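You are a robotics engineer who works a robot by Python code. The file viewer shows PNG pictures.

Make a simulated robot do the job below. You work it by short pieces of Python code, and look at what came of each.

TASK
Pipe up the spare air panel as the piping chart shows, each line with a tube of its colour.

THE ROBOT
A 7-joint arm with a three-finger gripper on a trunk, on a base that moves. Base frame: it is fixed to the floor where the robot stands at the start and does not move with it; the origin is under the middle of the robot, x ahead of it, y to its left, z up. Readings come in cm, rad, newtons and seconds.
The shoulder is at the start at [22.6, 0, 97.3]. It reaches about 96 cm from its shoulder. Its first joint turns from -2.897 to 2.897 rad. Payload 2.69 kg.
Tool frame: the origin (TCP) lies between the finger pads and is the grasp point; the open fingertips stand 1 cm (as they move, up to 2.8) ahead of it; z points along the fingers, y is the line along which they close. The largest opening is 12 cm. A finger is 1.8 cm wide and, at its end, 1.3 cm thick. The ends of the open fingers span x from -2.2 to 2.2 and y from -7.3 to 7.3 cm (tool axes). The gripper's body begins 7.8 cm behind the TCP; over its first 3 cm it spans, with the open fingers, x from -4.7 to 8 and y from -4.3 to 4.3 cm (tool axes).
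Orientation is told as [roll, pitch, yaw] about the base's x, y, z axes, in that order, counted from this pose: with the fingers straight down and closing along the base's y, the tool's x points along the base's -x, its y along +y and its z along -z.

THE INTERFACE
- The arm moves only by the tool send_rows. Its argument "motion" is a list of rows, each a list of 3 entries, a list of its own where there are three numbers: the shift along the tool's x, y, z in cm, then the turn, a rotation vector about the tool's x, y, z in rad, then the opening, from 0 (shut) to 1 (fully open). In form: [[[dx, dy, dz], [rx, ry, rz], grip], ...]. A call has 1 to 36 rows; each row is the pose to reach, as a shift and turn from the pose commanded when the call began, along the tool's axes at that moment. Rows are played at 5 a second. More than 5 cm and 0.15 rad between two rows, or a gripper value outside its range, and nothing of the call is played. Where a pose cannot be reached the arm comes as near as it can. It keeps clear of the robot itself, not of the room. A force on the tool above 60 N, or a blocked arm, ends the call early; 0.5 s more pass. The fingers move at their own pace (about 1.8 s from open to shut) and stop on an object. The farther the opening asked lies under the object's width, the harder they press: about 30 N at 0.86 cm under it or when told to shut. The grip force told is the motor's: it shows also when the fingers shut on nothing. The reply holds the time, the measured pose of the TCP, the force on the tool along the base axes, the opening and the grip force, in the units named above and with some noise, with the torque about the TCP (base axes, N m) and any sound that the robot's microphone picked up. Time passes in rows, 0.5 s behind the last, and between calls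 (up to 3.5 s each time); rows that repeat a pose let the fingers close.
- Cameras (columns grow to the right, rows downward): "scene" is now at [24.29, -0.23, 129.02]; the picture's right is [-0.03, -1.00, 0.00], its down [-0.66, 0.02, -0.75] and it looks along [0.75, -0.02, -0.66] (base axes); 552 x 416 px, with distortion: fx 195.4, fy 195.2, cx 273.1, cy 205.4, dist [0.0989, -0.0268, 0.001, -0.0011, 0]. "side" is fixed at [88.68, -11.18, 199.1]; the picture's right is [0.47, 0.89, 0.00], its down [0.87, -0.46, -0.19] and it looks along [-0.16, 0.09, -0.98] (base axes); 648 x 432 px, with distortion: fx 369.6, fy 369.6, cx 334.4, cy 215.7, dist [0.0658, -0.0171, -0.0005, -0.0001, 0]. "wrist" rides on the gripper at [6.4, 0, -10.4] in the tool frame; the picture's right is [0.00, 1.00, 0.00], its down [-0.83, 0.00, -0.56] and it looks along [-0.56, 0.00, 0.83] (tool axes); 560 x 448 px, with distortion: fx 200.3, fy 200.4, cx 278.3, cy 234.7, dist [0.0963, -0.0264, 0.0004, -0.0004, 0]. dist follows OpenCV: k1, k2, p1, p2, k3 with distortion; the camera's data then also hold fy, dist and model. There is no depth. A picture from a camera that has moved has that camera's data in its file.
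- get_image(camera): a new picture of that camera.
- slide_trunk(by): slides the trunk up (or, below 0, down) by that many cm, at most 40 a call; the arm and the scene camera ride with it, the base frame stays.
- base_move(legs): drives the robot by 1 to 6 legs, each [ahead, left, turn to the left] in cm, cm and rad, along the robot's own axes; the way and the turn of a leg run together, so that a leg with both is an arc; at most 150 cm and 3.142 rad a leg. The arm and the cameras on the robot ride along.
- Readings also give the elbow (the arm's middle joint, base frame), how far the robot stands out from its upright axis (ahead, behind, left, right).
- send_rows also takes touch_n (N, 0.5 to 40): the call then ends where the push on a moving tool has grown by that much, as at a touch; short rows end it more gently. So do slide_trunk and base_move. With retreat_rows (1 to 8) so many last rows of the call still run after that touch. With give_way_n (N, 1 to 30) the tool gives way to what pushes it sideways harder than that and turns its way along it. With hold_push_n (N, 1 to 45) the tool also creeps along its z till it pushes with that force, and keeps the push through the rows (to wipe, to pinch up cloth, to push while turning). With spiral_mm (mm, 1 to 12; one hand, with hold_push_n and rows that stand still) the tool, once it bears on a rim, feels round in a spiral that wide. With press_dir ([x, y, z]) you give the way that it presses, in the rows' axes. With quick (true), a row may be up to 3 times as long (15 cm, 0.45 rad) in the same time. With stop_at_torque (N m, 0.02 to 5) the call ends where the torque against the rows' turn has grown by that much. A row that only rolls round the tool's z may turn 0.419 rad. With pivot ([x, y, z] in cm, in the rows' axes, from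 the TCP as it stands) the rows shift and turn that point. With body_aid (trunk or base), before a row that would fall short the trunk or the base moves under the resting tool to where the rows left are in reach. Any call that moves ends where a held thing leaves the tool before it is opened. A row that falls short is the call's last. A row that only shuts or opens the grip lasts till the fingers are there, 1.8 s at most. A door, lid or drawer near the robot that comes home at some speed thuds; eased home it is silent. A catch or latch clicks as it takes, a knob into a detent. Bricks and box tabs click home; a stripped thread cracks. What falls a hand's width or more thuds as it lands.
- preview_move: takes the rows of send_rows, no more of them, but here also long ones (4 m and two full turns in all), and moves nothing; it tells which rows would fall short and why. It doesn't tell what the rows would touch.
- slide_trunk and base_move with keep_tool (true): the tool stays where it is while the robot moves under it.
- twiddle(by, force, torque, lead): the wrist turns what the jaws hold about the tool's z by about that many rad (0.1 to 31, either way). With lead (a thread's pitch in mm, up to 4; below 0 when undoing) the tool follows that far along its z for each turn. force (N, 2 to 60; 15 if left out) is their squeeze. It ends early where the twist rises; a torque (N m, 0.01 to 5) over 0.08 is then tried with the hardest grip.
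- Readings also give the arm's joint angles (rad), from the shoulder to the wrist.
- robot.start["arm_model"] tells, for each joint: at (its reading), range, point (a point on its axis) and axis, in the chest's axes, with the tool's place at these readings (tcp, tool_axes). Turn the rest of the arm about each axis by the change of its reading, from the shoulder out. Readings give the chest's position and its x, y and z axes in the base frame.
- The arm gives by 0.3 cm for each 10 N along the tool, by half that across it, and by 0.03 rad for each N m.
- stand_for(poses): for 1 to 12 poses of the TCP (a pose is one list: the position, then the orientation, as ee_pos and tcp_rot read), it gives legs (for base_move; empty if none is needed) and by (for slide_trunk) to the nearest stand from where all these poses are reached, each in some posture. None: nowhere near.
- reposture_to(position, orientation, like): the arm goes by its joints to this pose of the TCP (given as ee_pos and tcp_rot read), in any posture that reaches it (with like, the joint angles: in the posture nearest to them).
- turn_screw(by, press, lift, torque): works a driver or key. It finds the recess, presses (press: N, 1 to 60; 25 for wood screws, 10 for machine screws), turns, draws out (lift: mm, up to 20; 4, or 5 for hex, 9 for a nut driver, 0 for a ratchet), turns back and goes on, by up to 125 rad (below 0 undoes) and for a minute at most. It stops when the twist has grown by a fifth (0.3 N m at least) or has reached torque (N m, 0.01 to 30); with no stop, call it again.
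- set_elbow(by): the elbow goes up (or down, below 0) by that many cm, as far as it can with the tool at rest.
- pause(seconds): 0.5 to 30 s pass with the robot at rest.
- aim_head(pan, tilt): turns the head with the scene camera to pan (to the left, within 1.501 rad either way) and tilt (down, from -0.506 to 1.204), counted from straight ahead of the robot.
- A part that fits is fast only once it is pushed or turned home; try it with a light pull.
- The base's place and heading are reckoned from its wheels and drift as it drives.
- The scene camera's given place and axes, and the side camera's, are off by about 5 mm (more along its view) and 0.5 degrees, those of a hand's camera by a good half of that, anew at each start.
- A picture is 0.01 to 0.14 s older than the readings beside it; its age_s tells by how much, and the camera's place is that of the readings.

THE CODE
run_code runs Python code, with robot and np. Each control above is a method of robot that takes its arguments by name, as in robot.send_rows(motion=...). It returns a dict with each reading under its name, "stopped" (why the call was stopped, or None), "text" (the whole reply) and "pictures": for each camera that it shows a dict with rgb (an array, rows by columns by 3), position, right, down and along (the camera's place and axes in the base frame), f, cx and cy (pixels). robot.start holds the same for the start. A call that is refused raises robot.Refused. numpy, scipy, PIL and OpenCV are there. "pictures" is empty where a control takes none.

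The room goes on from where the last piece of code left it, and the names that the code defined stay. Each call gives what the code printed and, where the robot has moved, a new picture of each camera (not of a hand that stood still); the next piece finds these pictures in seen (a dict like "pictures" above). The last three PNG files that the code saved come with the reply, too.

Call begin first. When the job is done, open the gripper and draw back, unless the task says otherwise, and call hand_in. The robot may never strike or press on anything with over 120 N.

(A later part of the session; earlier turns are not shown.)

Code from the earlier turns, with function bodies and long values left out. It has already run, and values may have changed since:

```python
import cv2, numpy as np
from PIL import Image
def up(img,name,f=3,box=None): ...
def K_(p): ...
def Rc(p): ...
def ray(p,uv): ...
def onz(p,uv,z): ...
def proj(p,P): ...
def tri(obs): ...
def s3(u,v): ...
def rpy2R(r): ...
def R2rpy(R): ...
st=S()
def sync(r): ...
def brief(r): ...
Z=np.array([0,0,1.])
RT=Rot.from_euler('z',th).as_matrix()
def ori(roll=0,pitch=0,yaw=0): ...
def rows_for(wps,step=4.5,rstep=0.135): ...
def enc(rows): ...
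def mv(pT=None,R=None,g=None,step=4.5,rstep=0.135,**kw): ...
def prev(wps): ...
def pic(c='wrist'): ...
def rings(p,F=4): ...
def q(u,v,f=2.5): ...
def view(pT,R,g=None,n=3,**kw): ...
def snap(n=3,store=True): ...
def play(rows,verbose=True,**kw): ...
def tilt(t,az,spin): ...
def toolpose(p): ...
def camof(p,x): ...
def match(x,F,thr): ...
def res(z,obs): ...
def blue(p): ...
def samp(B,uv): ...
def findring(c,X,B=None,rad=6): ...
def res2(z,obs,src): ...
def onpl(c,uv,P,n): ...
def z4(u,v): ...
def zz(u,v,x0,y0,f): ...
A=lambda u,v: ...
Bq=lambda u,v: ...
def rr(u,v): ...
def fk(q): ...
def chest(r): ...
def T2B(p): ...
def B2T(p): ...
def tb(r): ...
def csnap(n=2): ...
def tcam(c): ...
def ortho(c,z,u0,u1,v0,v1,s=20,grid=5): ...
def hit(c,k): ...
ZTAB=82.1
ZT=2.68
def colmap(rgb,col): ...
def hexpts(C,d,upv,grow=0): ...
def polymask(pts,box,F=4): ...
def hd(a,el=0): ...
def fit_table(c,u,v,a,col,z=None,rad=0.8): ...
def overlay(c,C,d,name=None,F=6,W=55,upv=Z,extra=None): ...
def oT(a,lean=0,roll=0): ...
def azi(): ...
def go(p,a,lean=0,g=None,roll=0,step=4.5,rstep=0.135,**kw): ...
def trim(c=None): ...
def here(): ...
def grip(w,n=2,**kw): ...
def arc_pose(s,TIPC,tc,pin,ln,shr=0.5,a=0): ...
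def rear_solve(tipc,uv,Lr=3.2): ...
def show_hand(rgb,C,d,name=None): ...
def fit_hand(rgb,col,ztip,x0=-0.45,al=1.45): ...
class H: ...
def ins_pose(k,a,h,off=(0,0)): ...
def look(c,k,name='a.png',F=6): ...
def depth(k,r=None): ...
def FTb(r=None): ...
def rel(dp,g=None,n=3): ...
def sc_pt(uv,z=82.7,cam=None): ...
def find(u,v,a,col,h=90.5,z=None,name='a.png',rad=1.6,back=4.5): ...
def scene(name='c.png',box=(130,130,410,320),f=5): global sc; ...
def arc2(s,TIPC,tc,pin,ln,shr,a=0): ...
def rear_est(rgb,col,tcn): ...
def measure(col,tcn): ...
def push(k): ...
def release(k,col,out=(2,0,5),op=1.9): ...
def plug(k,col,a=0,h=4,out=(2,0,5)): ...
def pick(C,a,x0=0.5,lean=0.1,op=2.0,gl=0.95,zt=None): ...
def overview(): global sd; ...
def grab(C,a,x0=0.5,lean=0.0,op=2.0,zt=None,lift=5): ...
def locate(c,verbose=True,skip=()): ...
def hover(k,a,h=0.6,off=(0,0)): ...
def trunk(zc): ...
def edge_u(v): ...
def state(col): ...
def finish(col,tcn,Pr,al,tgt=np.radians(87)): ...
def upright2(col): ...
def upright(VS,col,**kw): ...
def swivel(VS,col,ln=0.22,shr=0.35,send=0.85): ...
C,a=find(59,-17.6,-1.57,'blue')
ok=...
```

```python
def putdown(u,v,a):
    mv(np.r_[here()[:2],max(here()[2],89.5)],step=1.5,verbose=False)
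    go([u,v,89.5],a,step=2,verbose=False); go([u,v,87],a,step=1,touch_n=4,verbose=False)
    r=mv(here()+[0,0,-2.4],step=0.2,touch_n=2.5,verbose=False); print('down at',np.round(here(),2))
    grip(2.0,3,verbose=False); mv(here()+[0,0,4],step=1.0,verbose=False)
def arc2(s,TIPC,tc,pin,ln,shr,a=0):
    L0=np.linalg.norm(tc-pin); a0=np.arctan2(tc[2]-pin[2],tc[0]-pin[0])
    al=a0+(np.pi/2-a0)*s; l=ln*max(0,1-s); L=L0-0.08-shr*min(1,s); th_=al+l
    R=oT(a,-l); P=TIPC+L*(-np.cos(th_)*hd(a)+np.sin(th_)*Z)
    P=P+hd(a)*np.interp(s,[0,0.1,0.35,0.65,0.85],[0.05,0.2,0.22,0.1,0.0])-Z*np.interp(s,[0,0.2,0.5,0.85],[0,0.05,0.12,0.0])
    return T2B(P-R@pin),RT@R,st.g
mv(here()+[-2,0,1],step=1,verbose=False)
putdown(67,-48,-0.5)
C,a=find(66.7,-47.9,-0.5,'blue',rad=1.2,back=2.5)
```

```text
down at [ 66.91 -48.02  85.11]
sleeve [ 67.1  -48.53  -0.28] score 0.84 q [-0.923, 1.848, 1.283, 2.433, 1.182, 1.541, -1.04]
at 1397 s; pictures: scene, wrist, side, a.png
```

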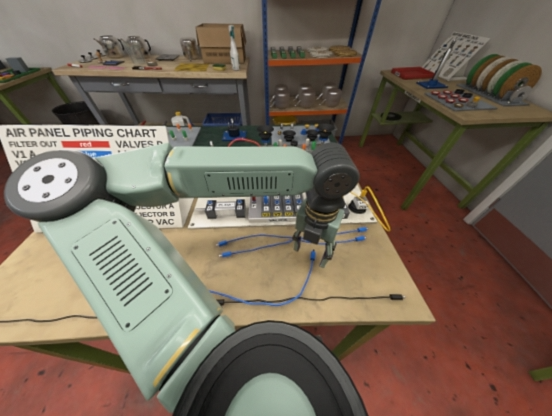

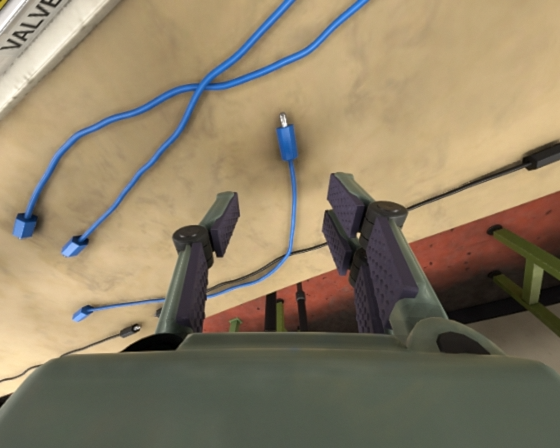

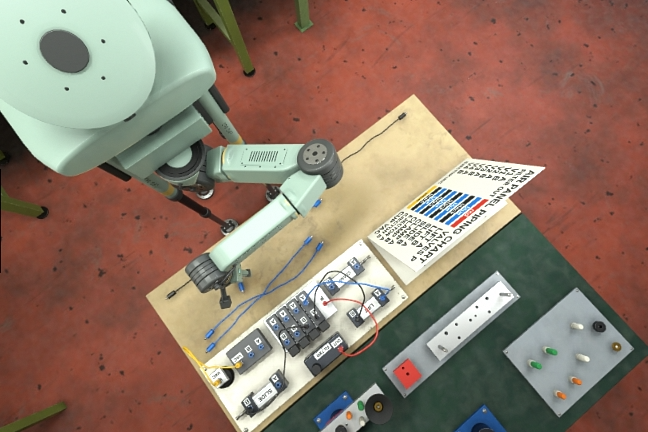

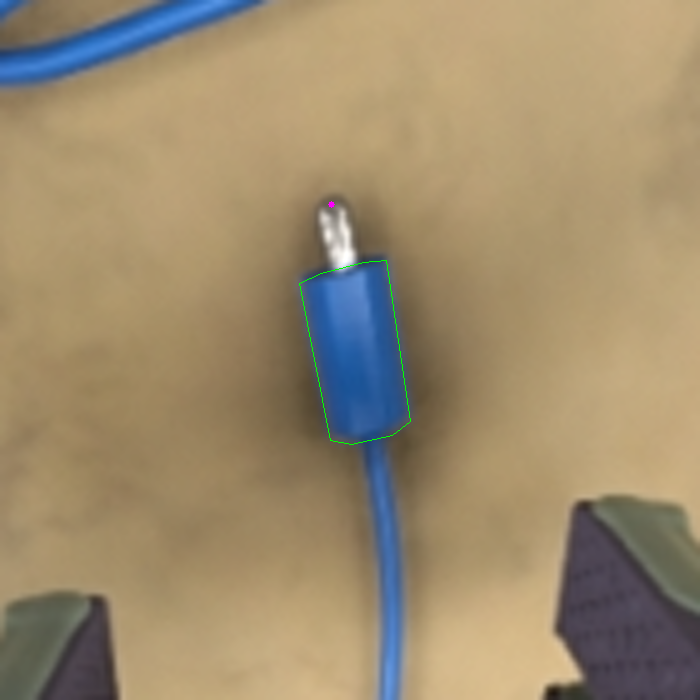

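```python
def grab(C,a,x0=0.52,lean=0.0,op=2.0,zt=None,lift=5,dz0=0.14):
    p=pick(C,a,x0,lean,op,zt=zt)
    dz=B2T(st.r['ee_pos'])[2]-p[2]
    if dz>0.25: print('!!! touched early',dz); return False
    mv(here()+[0,0,dz0],verbose=False); grip(0.0,4,verbose=False)
    c=csnap(1); H.C0=c['R'].T@(C-c['t']); H.d0=c['R'].T@hd(a); print('in hand',np.round(H.C0,2),'open',st.r['opening'],'gf',st.r['grasp_force'])
    mv(here()+[0,0,lift],step=1.5,verbose=False); c=csnap(1); up(c['rgb'],'b.png',4,(220,140,345,270)); print('open',st.r['opening']); H.ref0=c['rgb']
    return st.r['opening']>1.1
def swivel(VS,col,ln=0.22,shr=0.35,send=0.85):
    tc=H.C0+1.98*H.d0; tc[1]=0; pin=H.C0-(H.C0[0]-0.0)*H.d0; pin[1]=0
    if H.C0[0]<0.38: print('!!! too far back in the hand'); return False
    R=oT(0,-ln); p=np.array([edge_u(VS)-0.22,VS,0])-R@tc
    p[2]=ZTAB+max(2.2*np.sin(ln)+ZT*np.cos(ln),-(R@tc)[2]+0.22)
    if st.r['opening']<1.1: print('!!! empty'); return False
    go(p+[-0.6,0,1.6],0,-ln,step=1.2,verbose=False); robot.pause(seconds=0.6); c=trim(csnap(2)); ims=[c['rgb'][160:250,255:310]]
    r=go(p+[-0.6,0,-0.3],0,-ln,step=0.15,touch_n=3,verbose=False); dz=here()[2]-p[2]; print('floor',round(dz,2),end=' ')
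    if dz>0.3 or not r['stopped']: print('!!! floor odd'); return False
    mv(here()+[0,0,0.05],verbose=False)
    r=mv(here()+[1.1,0,0],step=0.1,touch_n=3,verbose=False); du=here()[0]-p[0]; print('wall',round(du,2),end=' ')
    if abs(du)>0.35: print('!!! wall odd'); return False
    r=grip(0.95,3,verbose=False); print('gf',r['grasp_force'],end=' ')
    c=trim(csnap(2)); TIPC=c['t']+c['R']@tc; print('tip height',round(TIPC[2]-ZTAB,2),end=' '); TIPC[2]=ZTAB+0.25; TIPC[0]=0.5*(TIPC[0]+edge_u(VS)-0.22); H.TIPC=TIPC
    for s0,s1 in[(0,.35),(.35,.65),(.65,send)]:
        r=play([arc2(s,TIPC,tc,pin,ln,shr) for s in np.linspace(s0,s1,8)[1:]],verbose=False)
        print(' F',np.round(FTb(),1),r['opening'],end=''); ims.append(pic()['rgb'][160:250,255:310])
        if r['opening']<1.05 or r['stopped'] or not st.ok or np.linalg.norm(FTb())>17: print('!!! lost or stuck'); up(np.hstack(ims),'b.png',6); return False
    for i in range(5):
        F,h,s_=rel([0,0,-0.1])
        if F[2]>3: break
    H.ims=ims
    return True
ok=grab(C,a,x0=0.55,lift=4); print(ok)
if ok:
    go([73,-48.85,89],0,step=2,verbose=False)
    ok=upright(-48.85,'blue'); print(ok)
```

```text
table touch -0.08
in hand [0.6  0.   2.26] open 1.41 gf 29.1
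open 1.41
True
floor 0.11 wall -0.06 gf 13.6 tip height 0.42  F [-5.9  1.2  0.9] 1.25 F [-3.4 -1.3  0.4] 1.25 F [-4.5  1.   3.5] 1.25
tip [ 0.73 -0.03  4.51] rear [-0.52 -0.    1.56] al 67 g 5.2 F [-3.1  0.3  6.3] 1.25
tip [ 0.01 -0.01  3.98] rear [-0.78 -0.    0.88] al 76 g 5.1 F [-3.2 -0.3 10.8] 1.25
ztip 4.17 x -0.16 wall x 0.01 al 80.0 [4.7 4.3] open 1.25
tip [-0.03  0.    4.18] al 77.8 agree True
True
at 1440 s; pictures: scene, wrist, side, b.png, a.png
```

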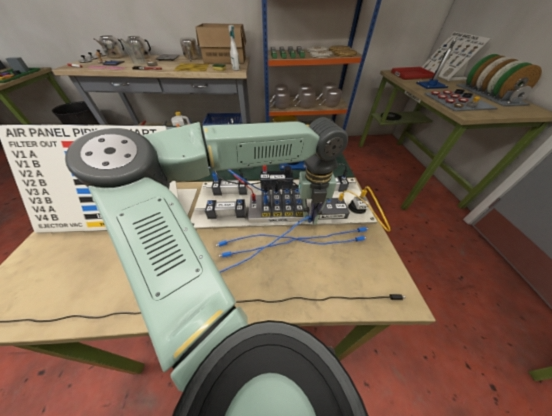

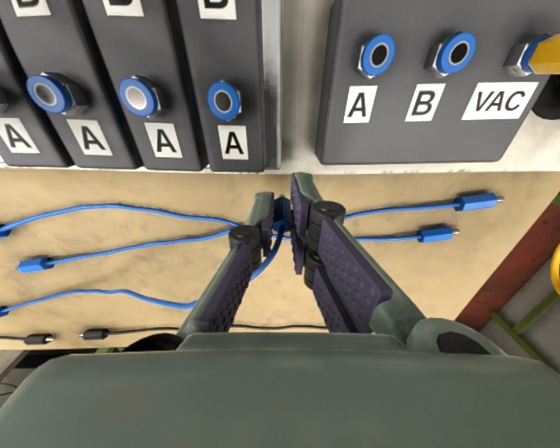

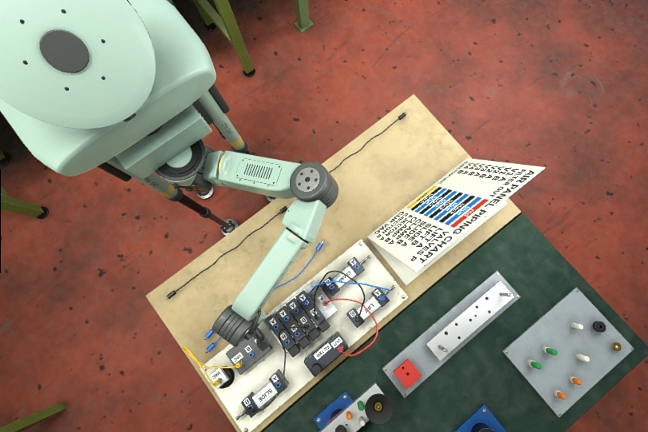

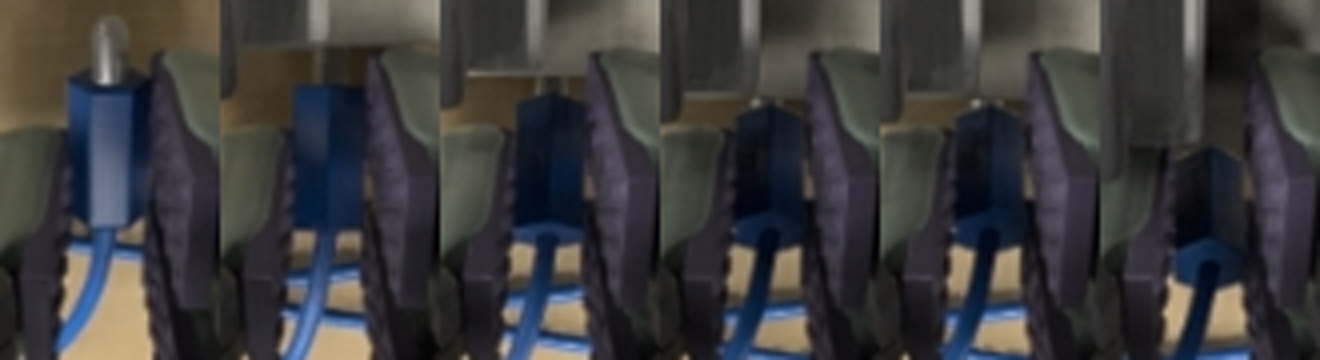

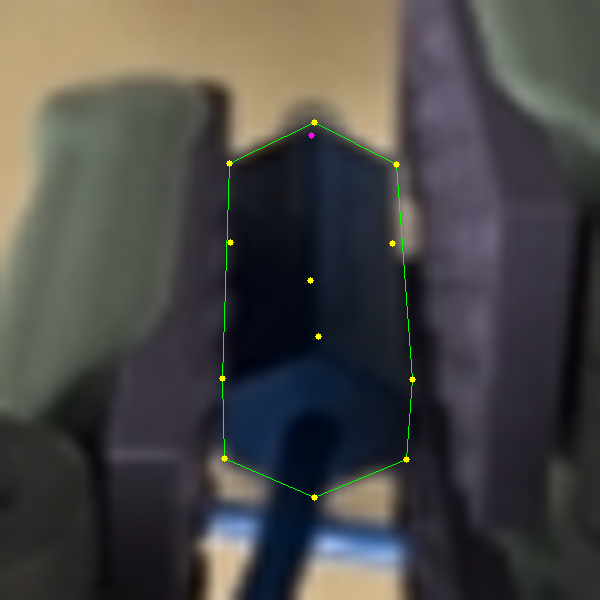

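```python
go([77,-50,96],0,step=2,touch_n=5,verbose=False)
ok=plug('EA','blue',0,h=3.5,out=(2,0,7)); print(ok)
scene('c.png',(190,150,410,320),5)
```

```text
t 1447.1 pos [ 86.09 -52.94  94.84] rpy [ 2.000e-03 -2.060e-01  3.139e+00] F [-0.3  0.4 -0.2] op 1.25 gf 29.9 elb [ 69. -24. 113.] 
rings ['EB', 'EA', 'V4A', 'V3A', 'V4B', 'V3B'] corr [0.05 0.04 0.02] res 0.3
rings ['V4A', 'V3A', 'V4B', 'V3B'] corr [-0.   -0.04  0.  ] res 0.2
tip-ring [ 0.03 -0.03  0.67]
first touch [-0.12 -0.01 -0.22] [ 0.1 -0.3 -0.2] True
   [-1.3 -2.3  3.3] [-0.11 -0.   -0.24]  
   [-0.4 -0.9  5. ] [-0.07 -0.04 -0.48]  
   [ 0.  -0.9  7.7] [-0.12 -0.06 -0.49]  
   [ 0.4 -0.3  9.3] [-0.11 -0.07 -0.54]  
   [ 0.2 -0.3 11.1] [-0.05 -0.11 -0.64]  
   [ 0.8 -0.   9. ] [-0.08  0.11 -0.81] ['heard: snap'] 
   [ 1.  -0.9 10.4] [-0.15 -0.   -0.93]  
   [ 0.4 -0.1 14.6] [-0.15 -0.   -0.94]  
   [ 1.1 -0.1 18.7] [-0.16 -0.   -0.93]  
pull [-0.   0.7 -5.3] [-0.15  0.   -0.93] []
t 1471.8 pos [ 88.13 -52.99 100.03] rpy [-0.006 -0.213 -3.133] F [-0.3 -0.9  0.5] op 1.96 gf 0.1 elb [ 70. -26. 116.] 
True
at 1472 s; pictures: scene, wrist, side, a.png, c.png
```

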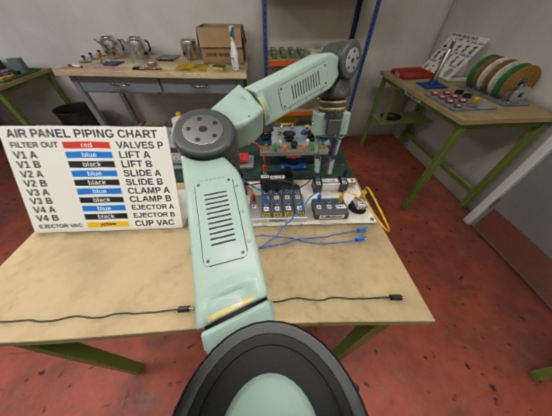

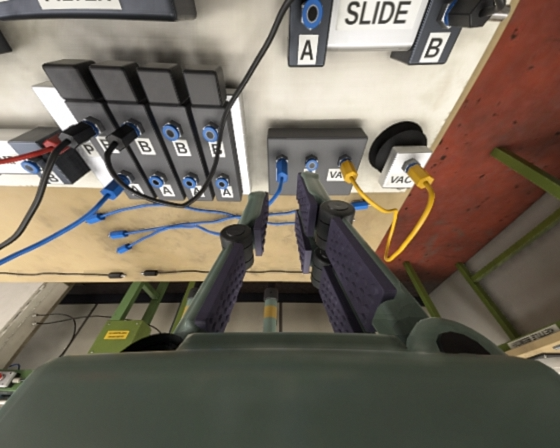

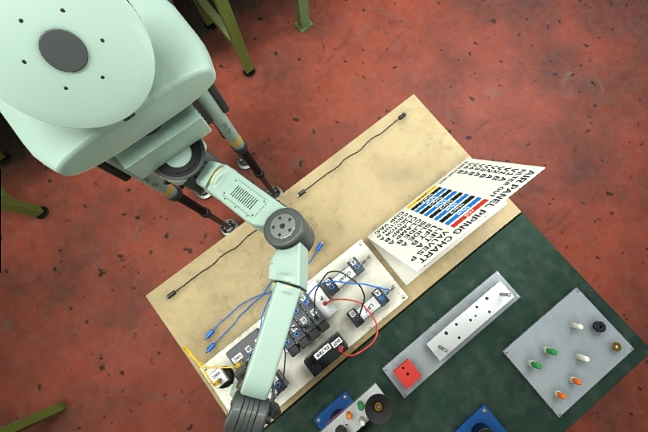

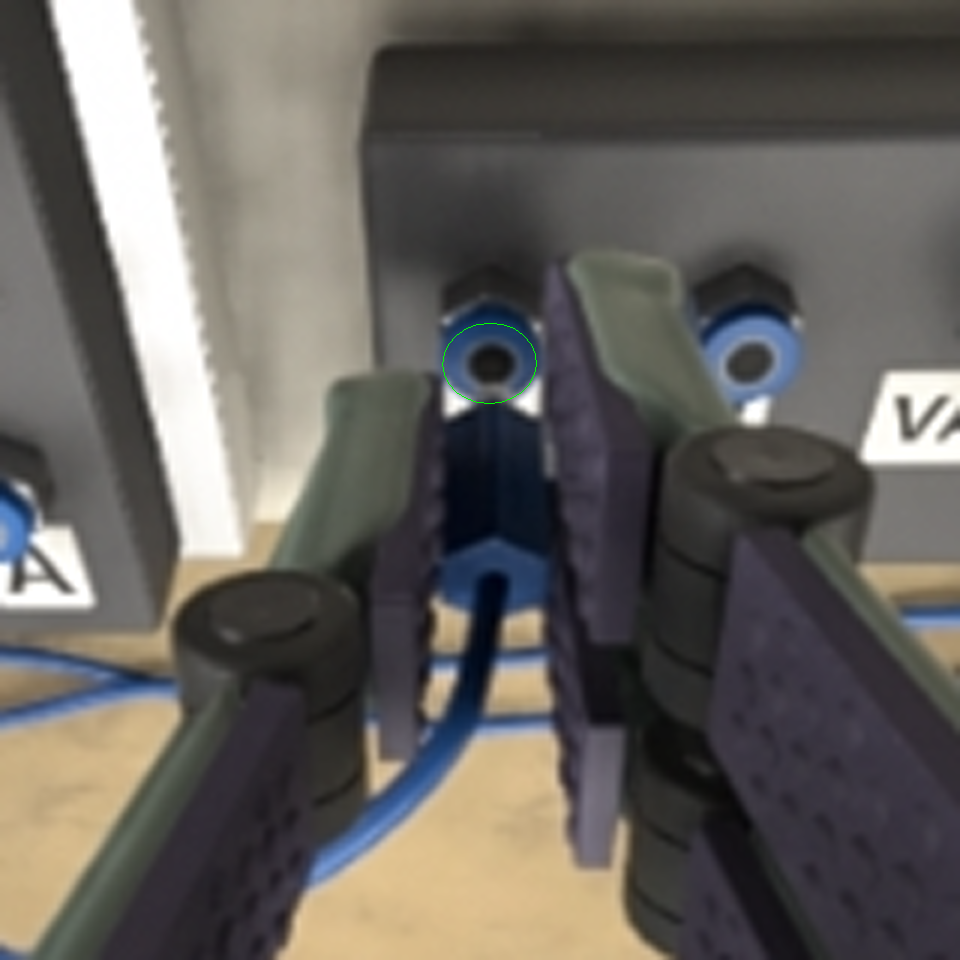

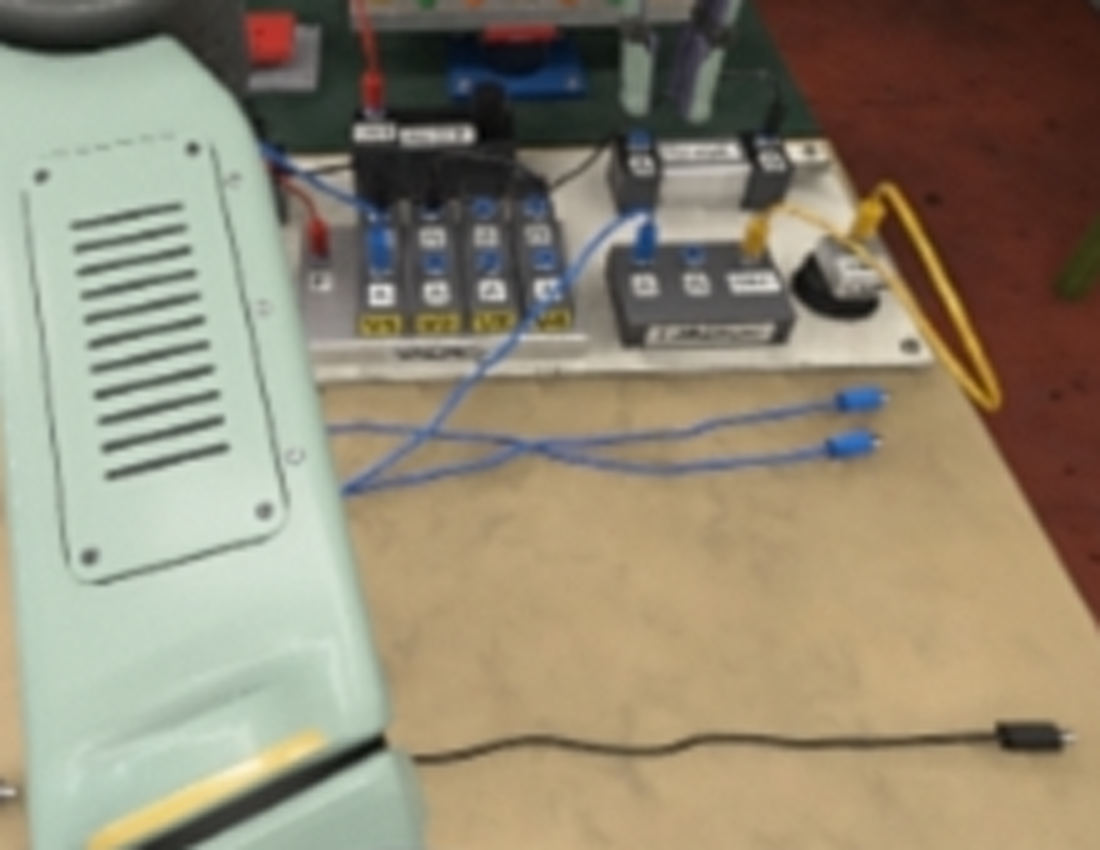

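```python
r=go([85,-53,106],0,step=2.5,touch_n=5,verbose=False)
go([72,-40,104],0.3,verbose=False); go([66,-27,97],1.9,g=0.5)
c=csnap(2); ortho(c,82.7,54,80,-36,-10,s=30,grid=2).save('a.png')
```

```text
t 1479.2 pos [ 65.89 -27.1   96.94] rpy [ 0.004 -0.003 -1.242] F [-0.1 -0.3  0.3] op 6.0 gf 0.1 elb [ 39.  -3. 117.]
at 1480 s; pictures: scene, wrist, side, a.png
```

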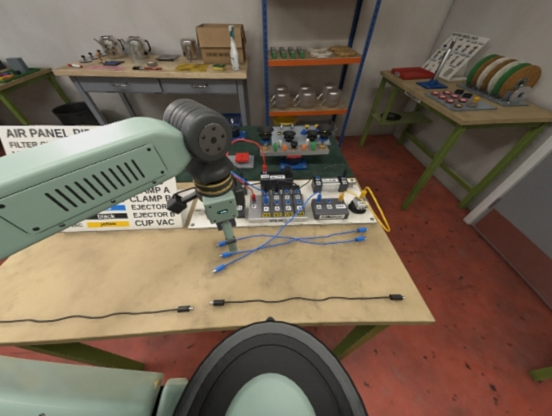

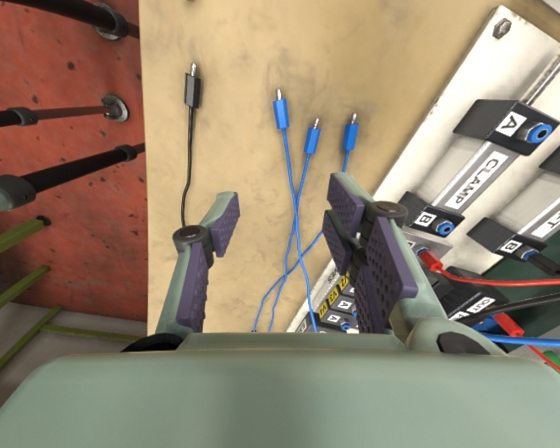

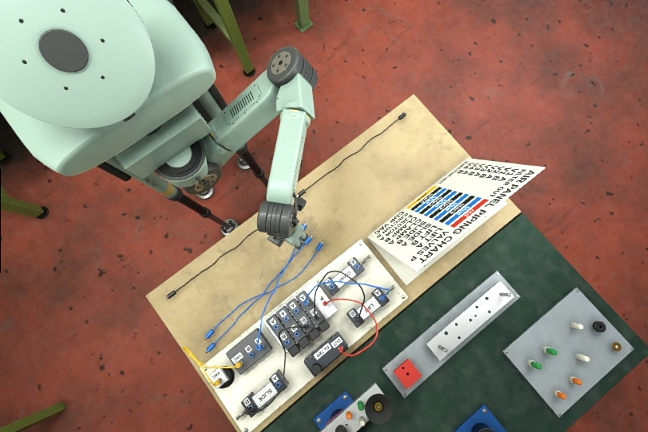

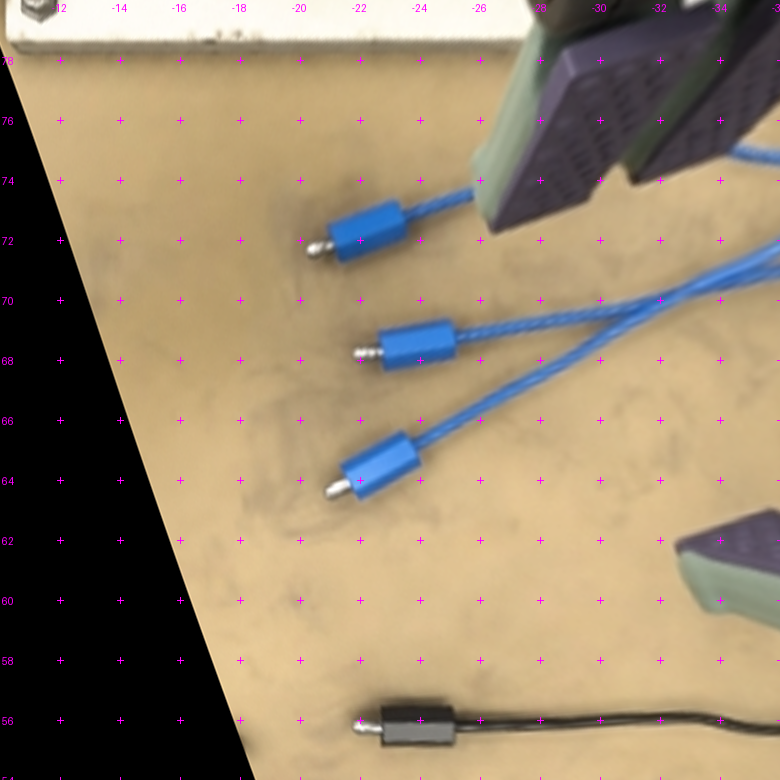

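```python
go([66,-25,93],2.05,g=0.2,verbose=False)
def find(u,v,a,col,h=90.5,z=None,name='a.png',rad=1.6,back=4.5,g=0.35):
    go(np.r_[np.array([u,v])-back*hd(a)[:2],h],a,0,g=g,verbose=False); robot.pause(seconds=0.6)
    c=trim(csnap(2)); x,s_=fit_table(c,u,v,a,col,z,rad); print('sleeve',np.round(x,2),'score',round(s_,2),'q',st.r['joint angles'])
    C=np.r_[x[:2],ZTAB+.6 if z is None else z]; overlay(c,C,hd(x[2]),name,F=5,W=70); H.c=c
    return C,x[2]
C,a=find(64.5,-22.7,2.05,'blue',rad=0.8,back=2.5)
ok=grab(C,a,x0=0.52,op=1.9); print(ok)
if ok:
    go([64,-32,91],1.3,step=2.5,verbose=False); go([66,-43,91],0.5,step=2.5,verbose=False); go([71,-48.85,90],0,step=2.5)
    scene('c.png',(230,170,410,320),6)
```

```text
sleeve [ 64.53 -22.71   2.08] score 0.82 q [-1.649, 1.883, 1.319, 2.396, 1.178, 1.504, -2.82]
table touch -0.02
in hand [0.62 0.05 2.21] open 1.41 gf 29.7
open 1.41
True
t 1498.1 pos [ 70.9  -48.68  89.77] rpy [ 2.000e-03 -3.000e-03 -3.137e+00] F [ 0.3 -0.4 -0.2] op 1.41 gf 29.9 elb [ 64. -14. 111.]
at 1498 s; pictures: scene, wrist, side, a.png, b.png, c.png
```

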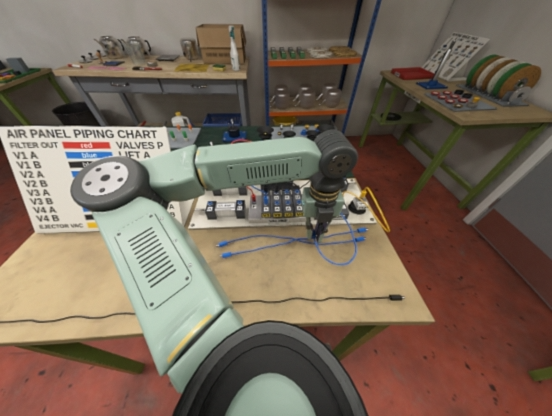

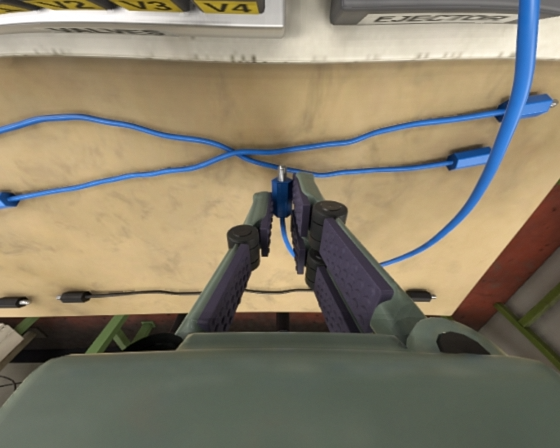

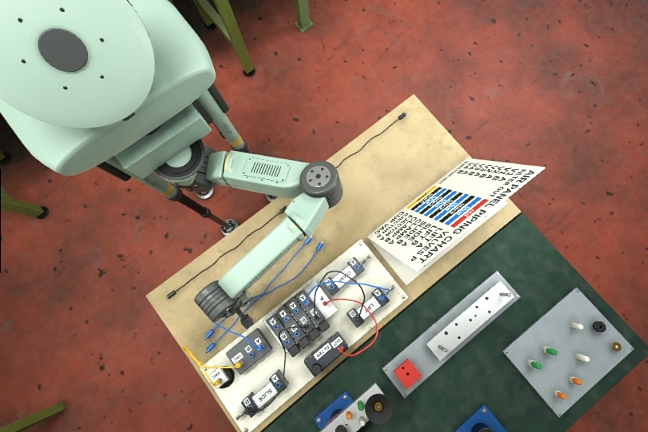

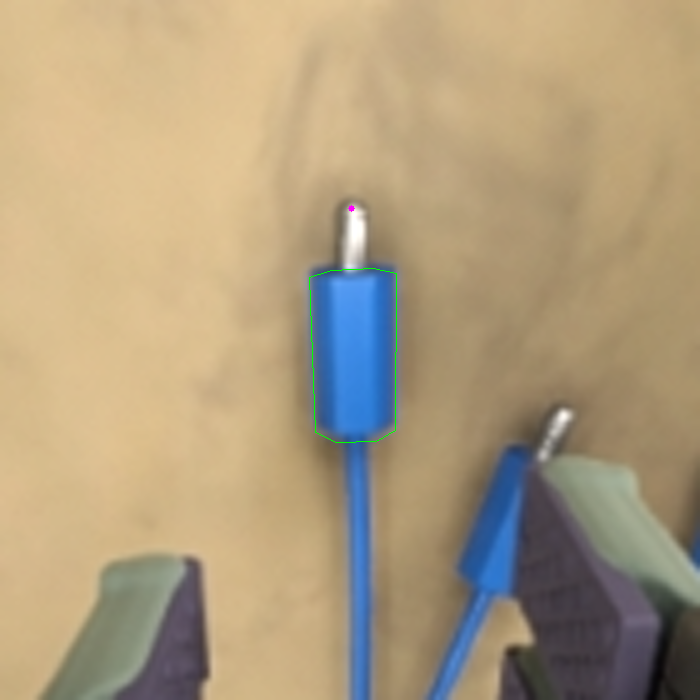

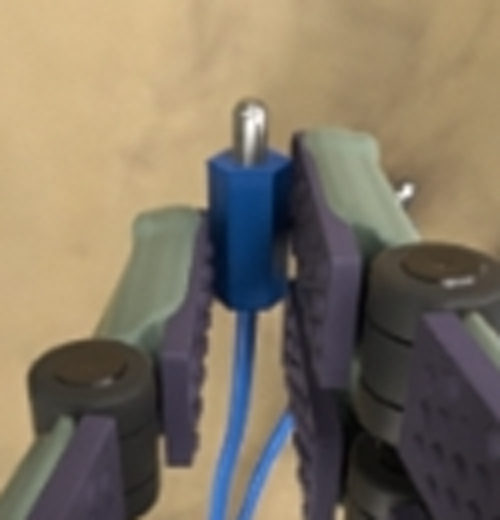

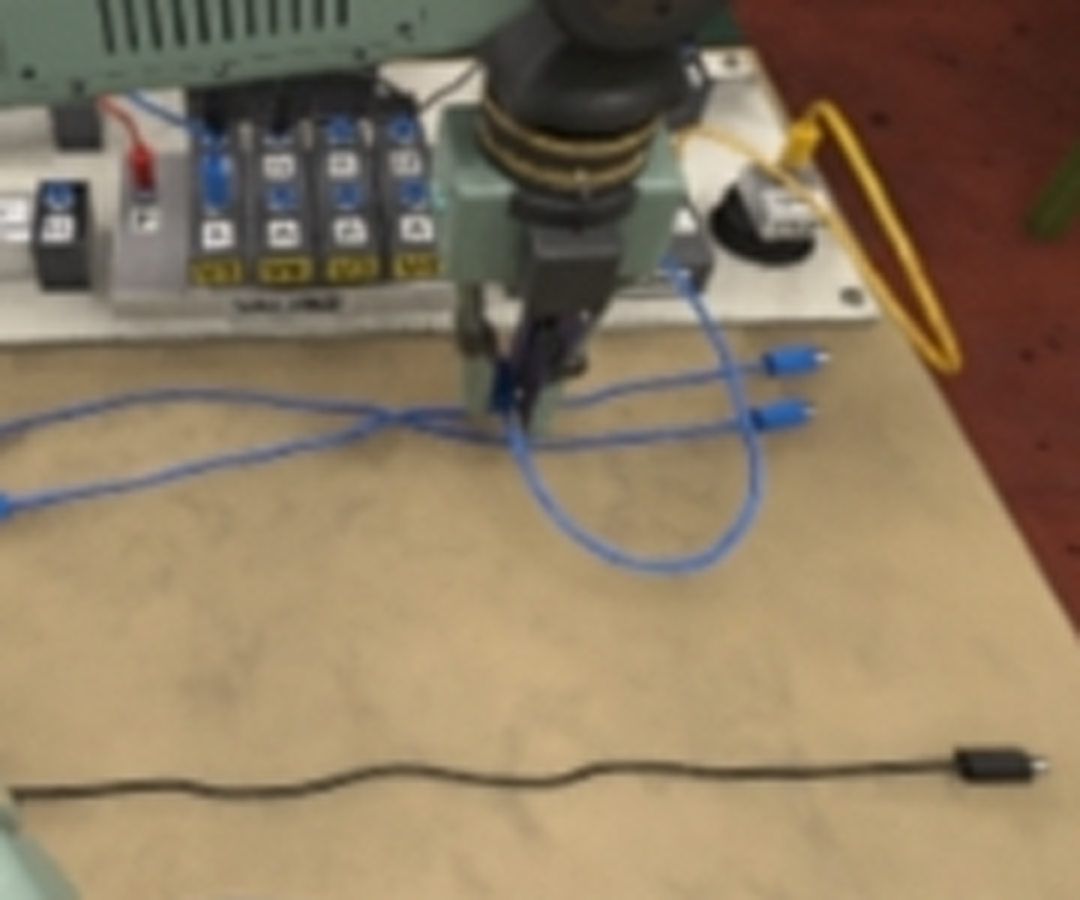

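```python
ok=upright(-48.85,'blue'); print(ok)
if ok:
    go([77,-48,97],0,step=2,touch_n=5,verbose=False)
    p,ln=ins_pose('V4A',0,3.0); r=go(p,0,ln,step=1.0,rstep=0.08,touch_n=5)
    c=csnap(2); up(c['rgb'],'c.png',4,(160,70,400,290))
```

```text
floor 0.05 wall -0.06 gf 12.5 tip height 0.53  F [-6.7  0.2  0.2] 1.24 F [-3.9  0.5  0.5] 1.24 F [-4.6 -0.1  4. ] 1.24
tip [ 0.62 -0.02  4.51] rear [-0.8  -0.    1.65] al 64 g 4.0 F [-5.4  1.5  4.9] 1.24
tip [-0.2  -0.02  4.12] rear [-0.87 -0.    0.99] al 78 g 4.6 F [-3.   1.2 10.6] 1.24
ztip 4.44 x -0.31 wall x -0.2 al 79.1 [4.5 1.7] open 1.24
tip [-0.21  0.    4.39] al 78.5 agree True
True
t 1537.2 pos [ 84.7  -46.3   95.97] rpy [ 0.004 -0.19   3.14 ] F [-0.5 -0.2 -0.7] op 1.24 gf 29.7 elb [ 66. -19. 114.]
at 1538 s; pictures: scene, wrist, side, b.png, a.png, c.png
```

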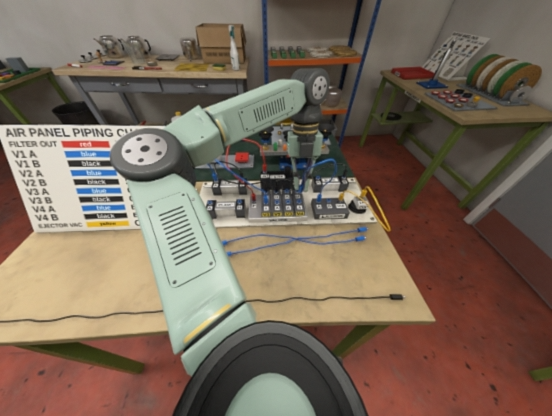

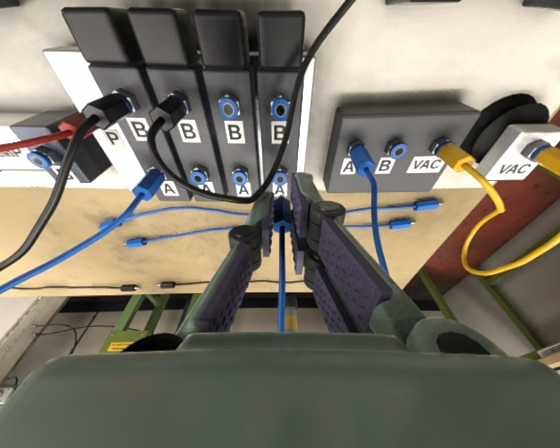

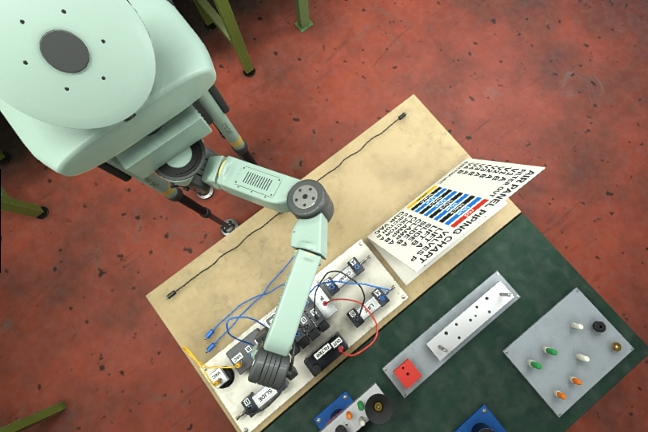

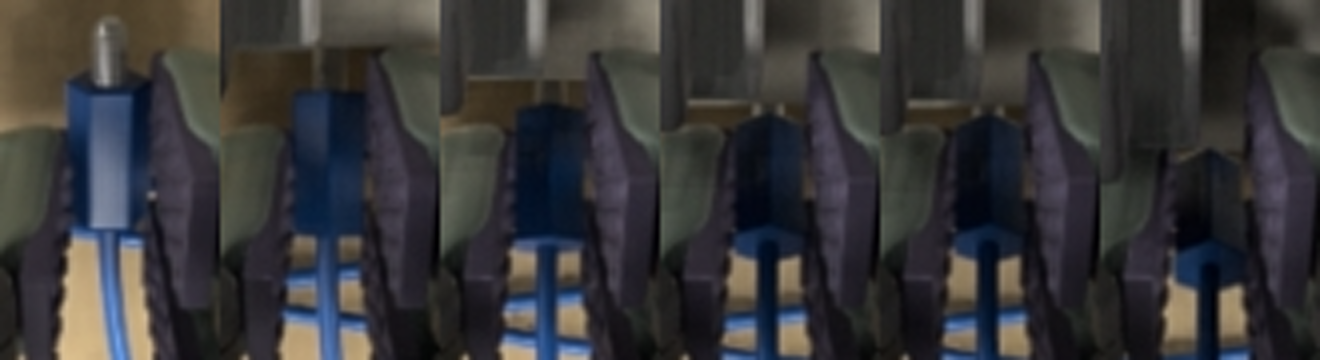

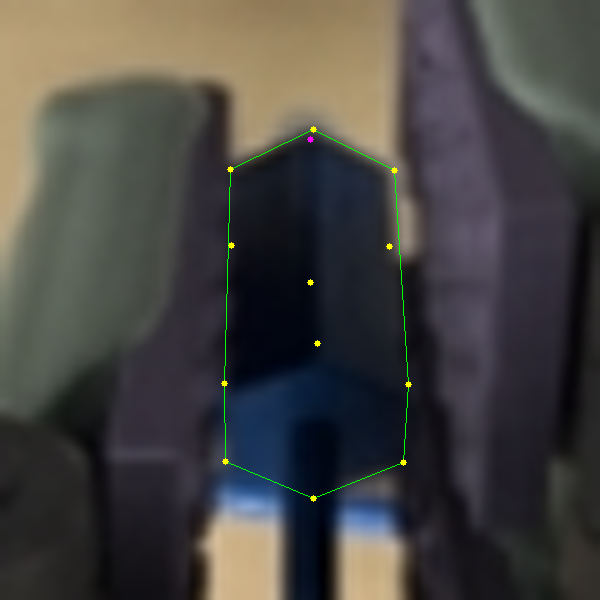

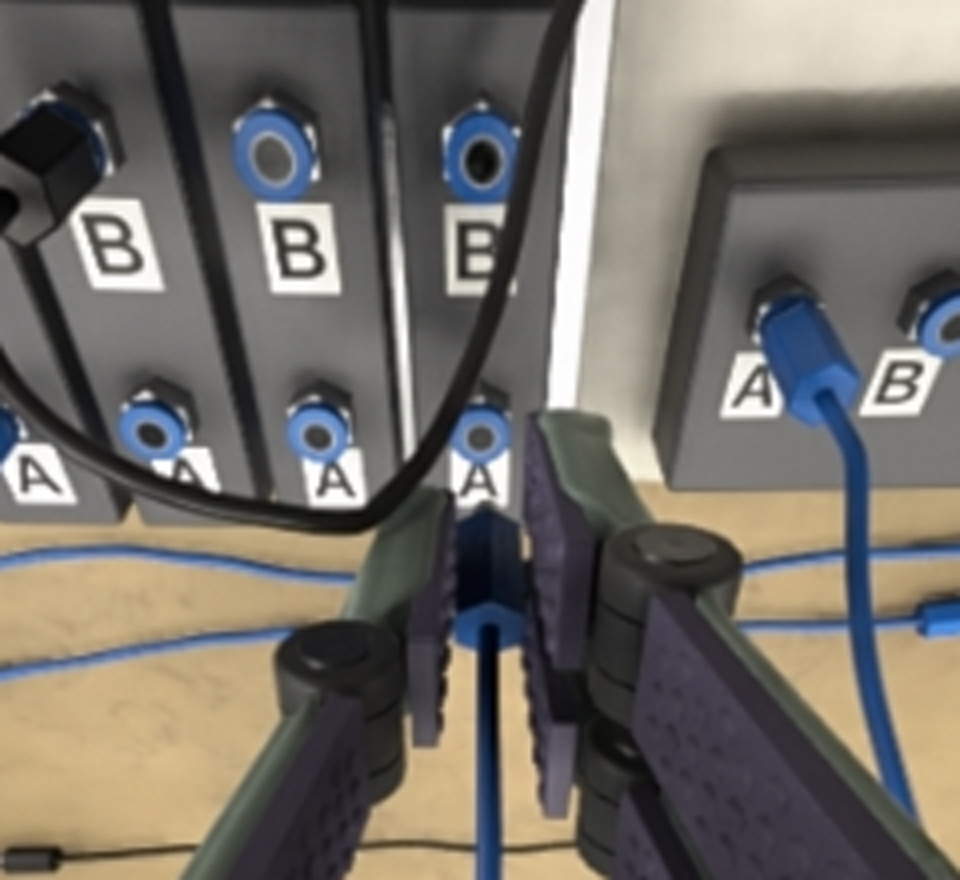

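```python
ok=plug('V4A','blue',0,h=2.6,out=(0.5,0,6)); print(ok)
overview()
```

```text
t 1539.0 pos [ 84.74 -46.26  95.62] rpy [ 2.000e-03 -1.980e-01  3.141e+00] F [ 0.5  0.8 -0.1] op 1.24 gf 30.2 elb [ 67. -19. 113.] 
rings ['EB', 'V4A', 'V3A', 'V2A', 'V3B'] corr [ 0.04 -0.07 -0.03] res 0.4
rings ['EB', 'V3A', 'V2A', 'V3B'] corr [ 0.04 -0.06 -0.09] res 0.2
tip-ring [ 0.03 -0.03  0.56]
first touch [-0.14  0.11 -0.24] [-0.2 -1.2  0.9] True
   [ 0.  -2.1  2.4] [-0.14  0.12 -0.24]  
   [-0.4 -3.2  5.8] [-0.14  0.11 -0.29]  
   [-0.1 -1.5  6.4] [-0.18 -0.06 -0.26]  
   [ 0.3 -0.5  9.5] [-0.12 -0.01 -0.49]  
   [ 0.1 -0.8 11.9] [-0.25 -0.   -0.52]  
   [ 0.1  1.  12.4] [-0.26  0.01 -0.55]  
   [ 0.7 -0.7 10.1] [-0.18 -0.05 -0.87] ['heard: snap'] 
   [ 0.8 -1.1 14.5] [-0.18 -0.05 -0.88]  
   [ 0.3 -0.3 17. ] [-0.17 -0.04 -0.88]  
pull [-1.  -0.4 -8.1] [-0.18 -0.04 -0.87] []
t 1564.1 pos [ 84.96 -46.32 100.53] rpy [-3.000e-03 -1.990e-01 -3.141e+00] F [ 0.1 -0.3 -0.2] op 1.93 gf 0.1 elb [ 66. -20. 116.] 
True
at 1564 s; pictures: scene, wrist, side, a.png, c.png
```

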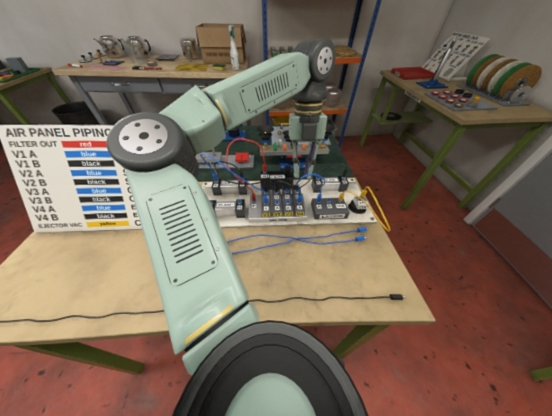

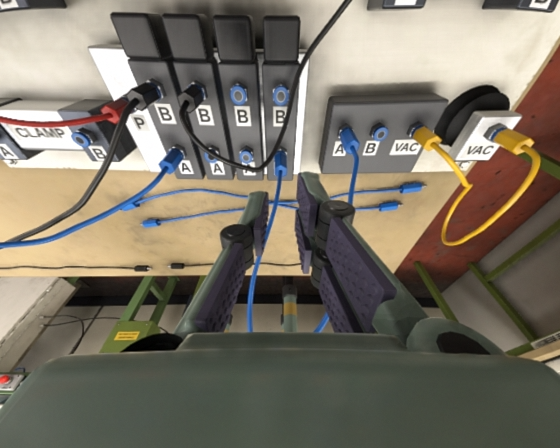

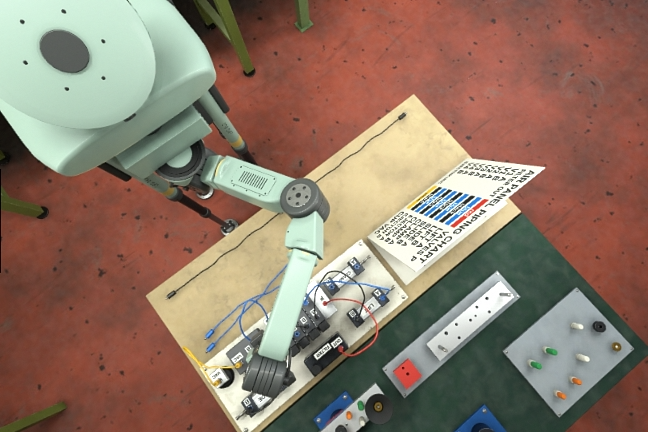

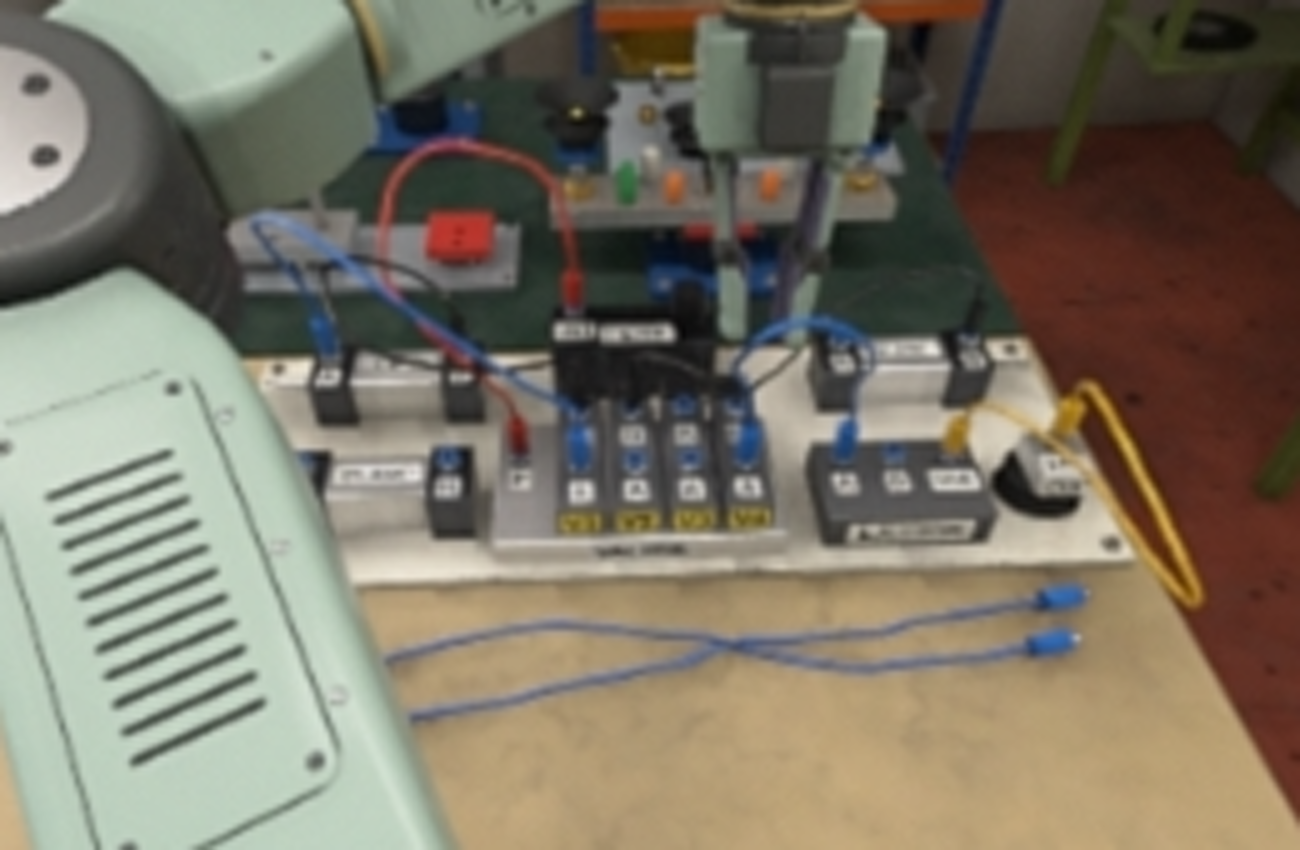

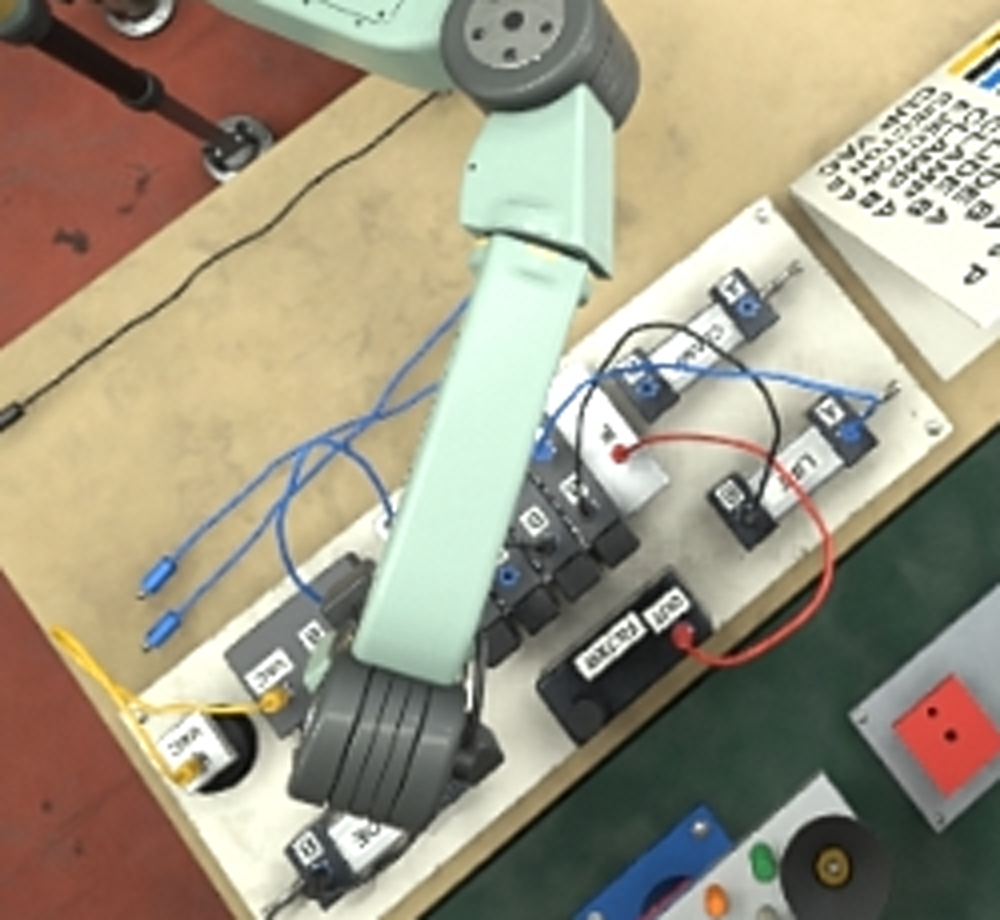

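```python
r=go([87,-46.3,104],0,0,g=0.5,step=1.5,touch_n=5,verbose=False)
cs=[]
for p in([87,-49,103],[87,-41,103]):
    r=go(p,0,0,step=1.5,touch_n=5,verbose=False); robot.pause(seconds=0.6); cs.append(csnap(2))
ims=[np.array(ortho(c,92.5,80,100,-58,-34,s=25,grid=2)) for c in cs]
Image.fromarray(np.hstack(ims)).save('a.png')
print([np.round(c['position'],1) for c in cs])
```

```text
[array([ 93.2, -48.8, 113.2]), array([ 93.2, -40.8, 113.3])]
at 1575 s; pictures: scene, wrist, side, a.png
```

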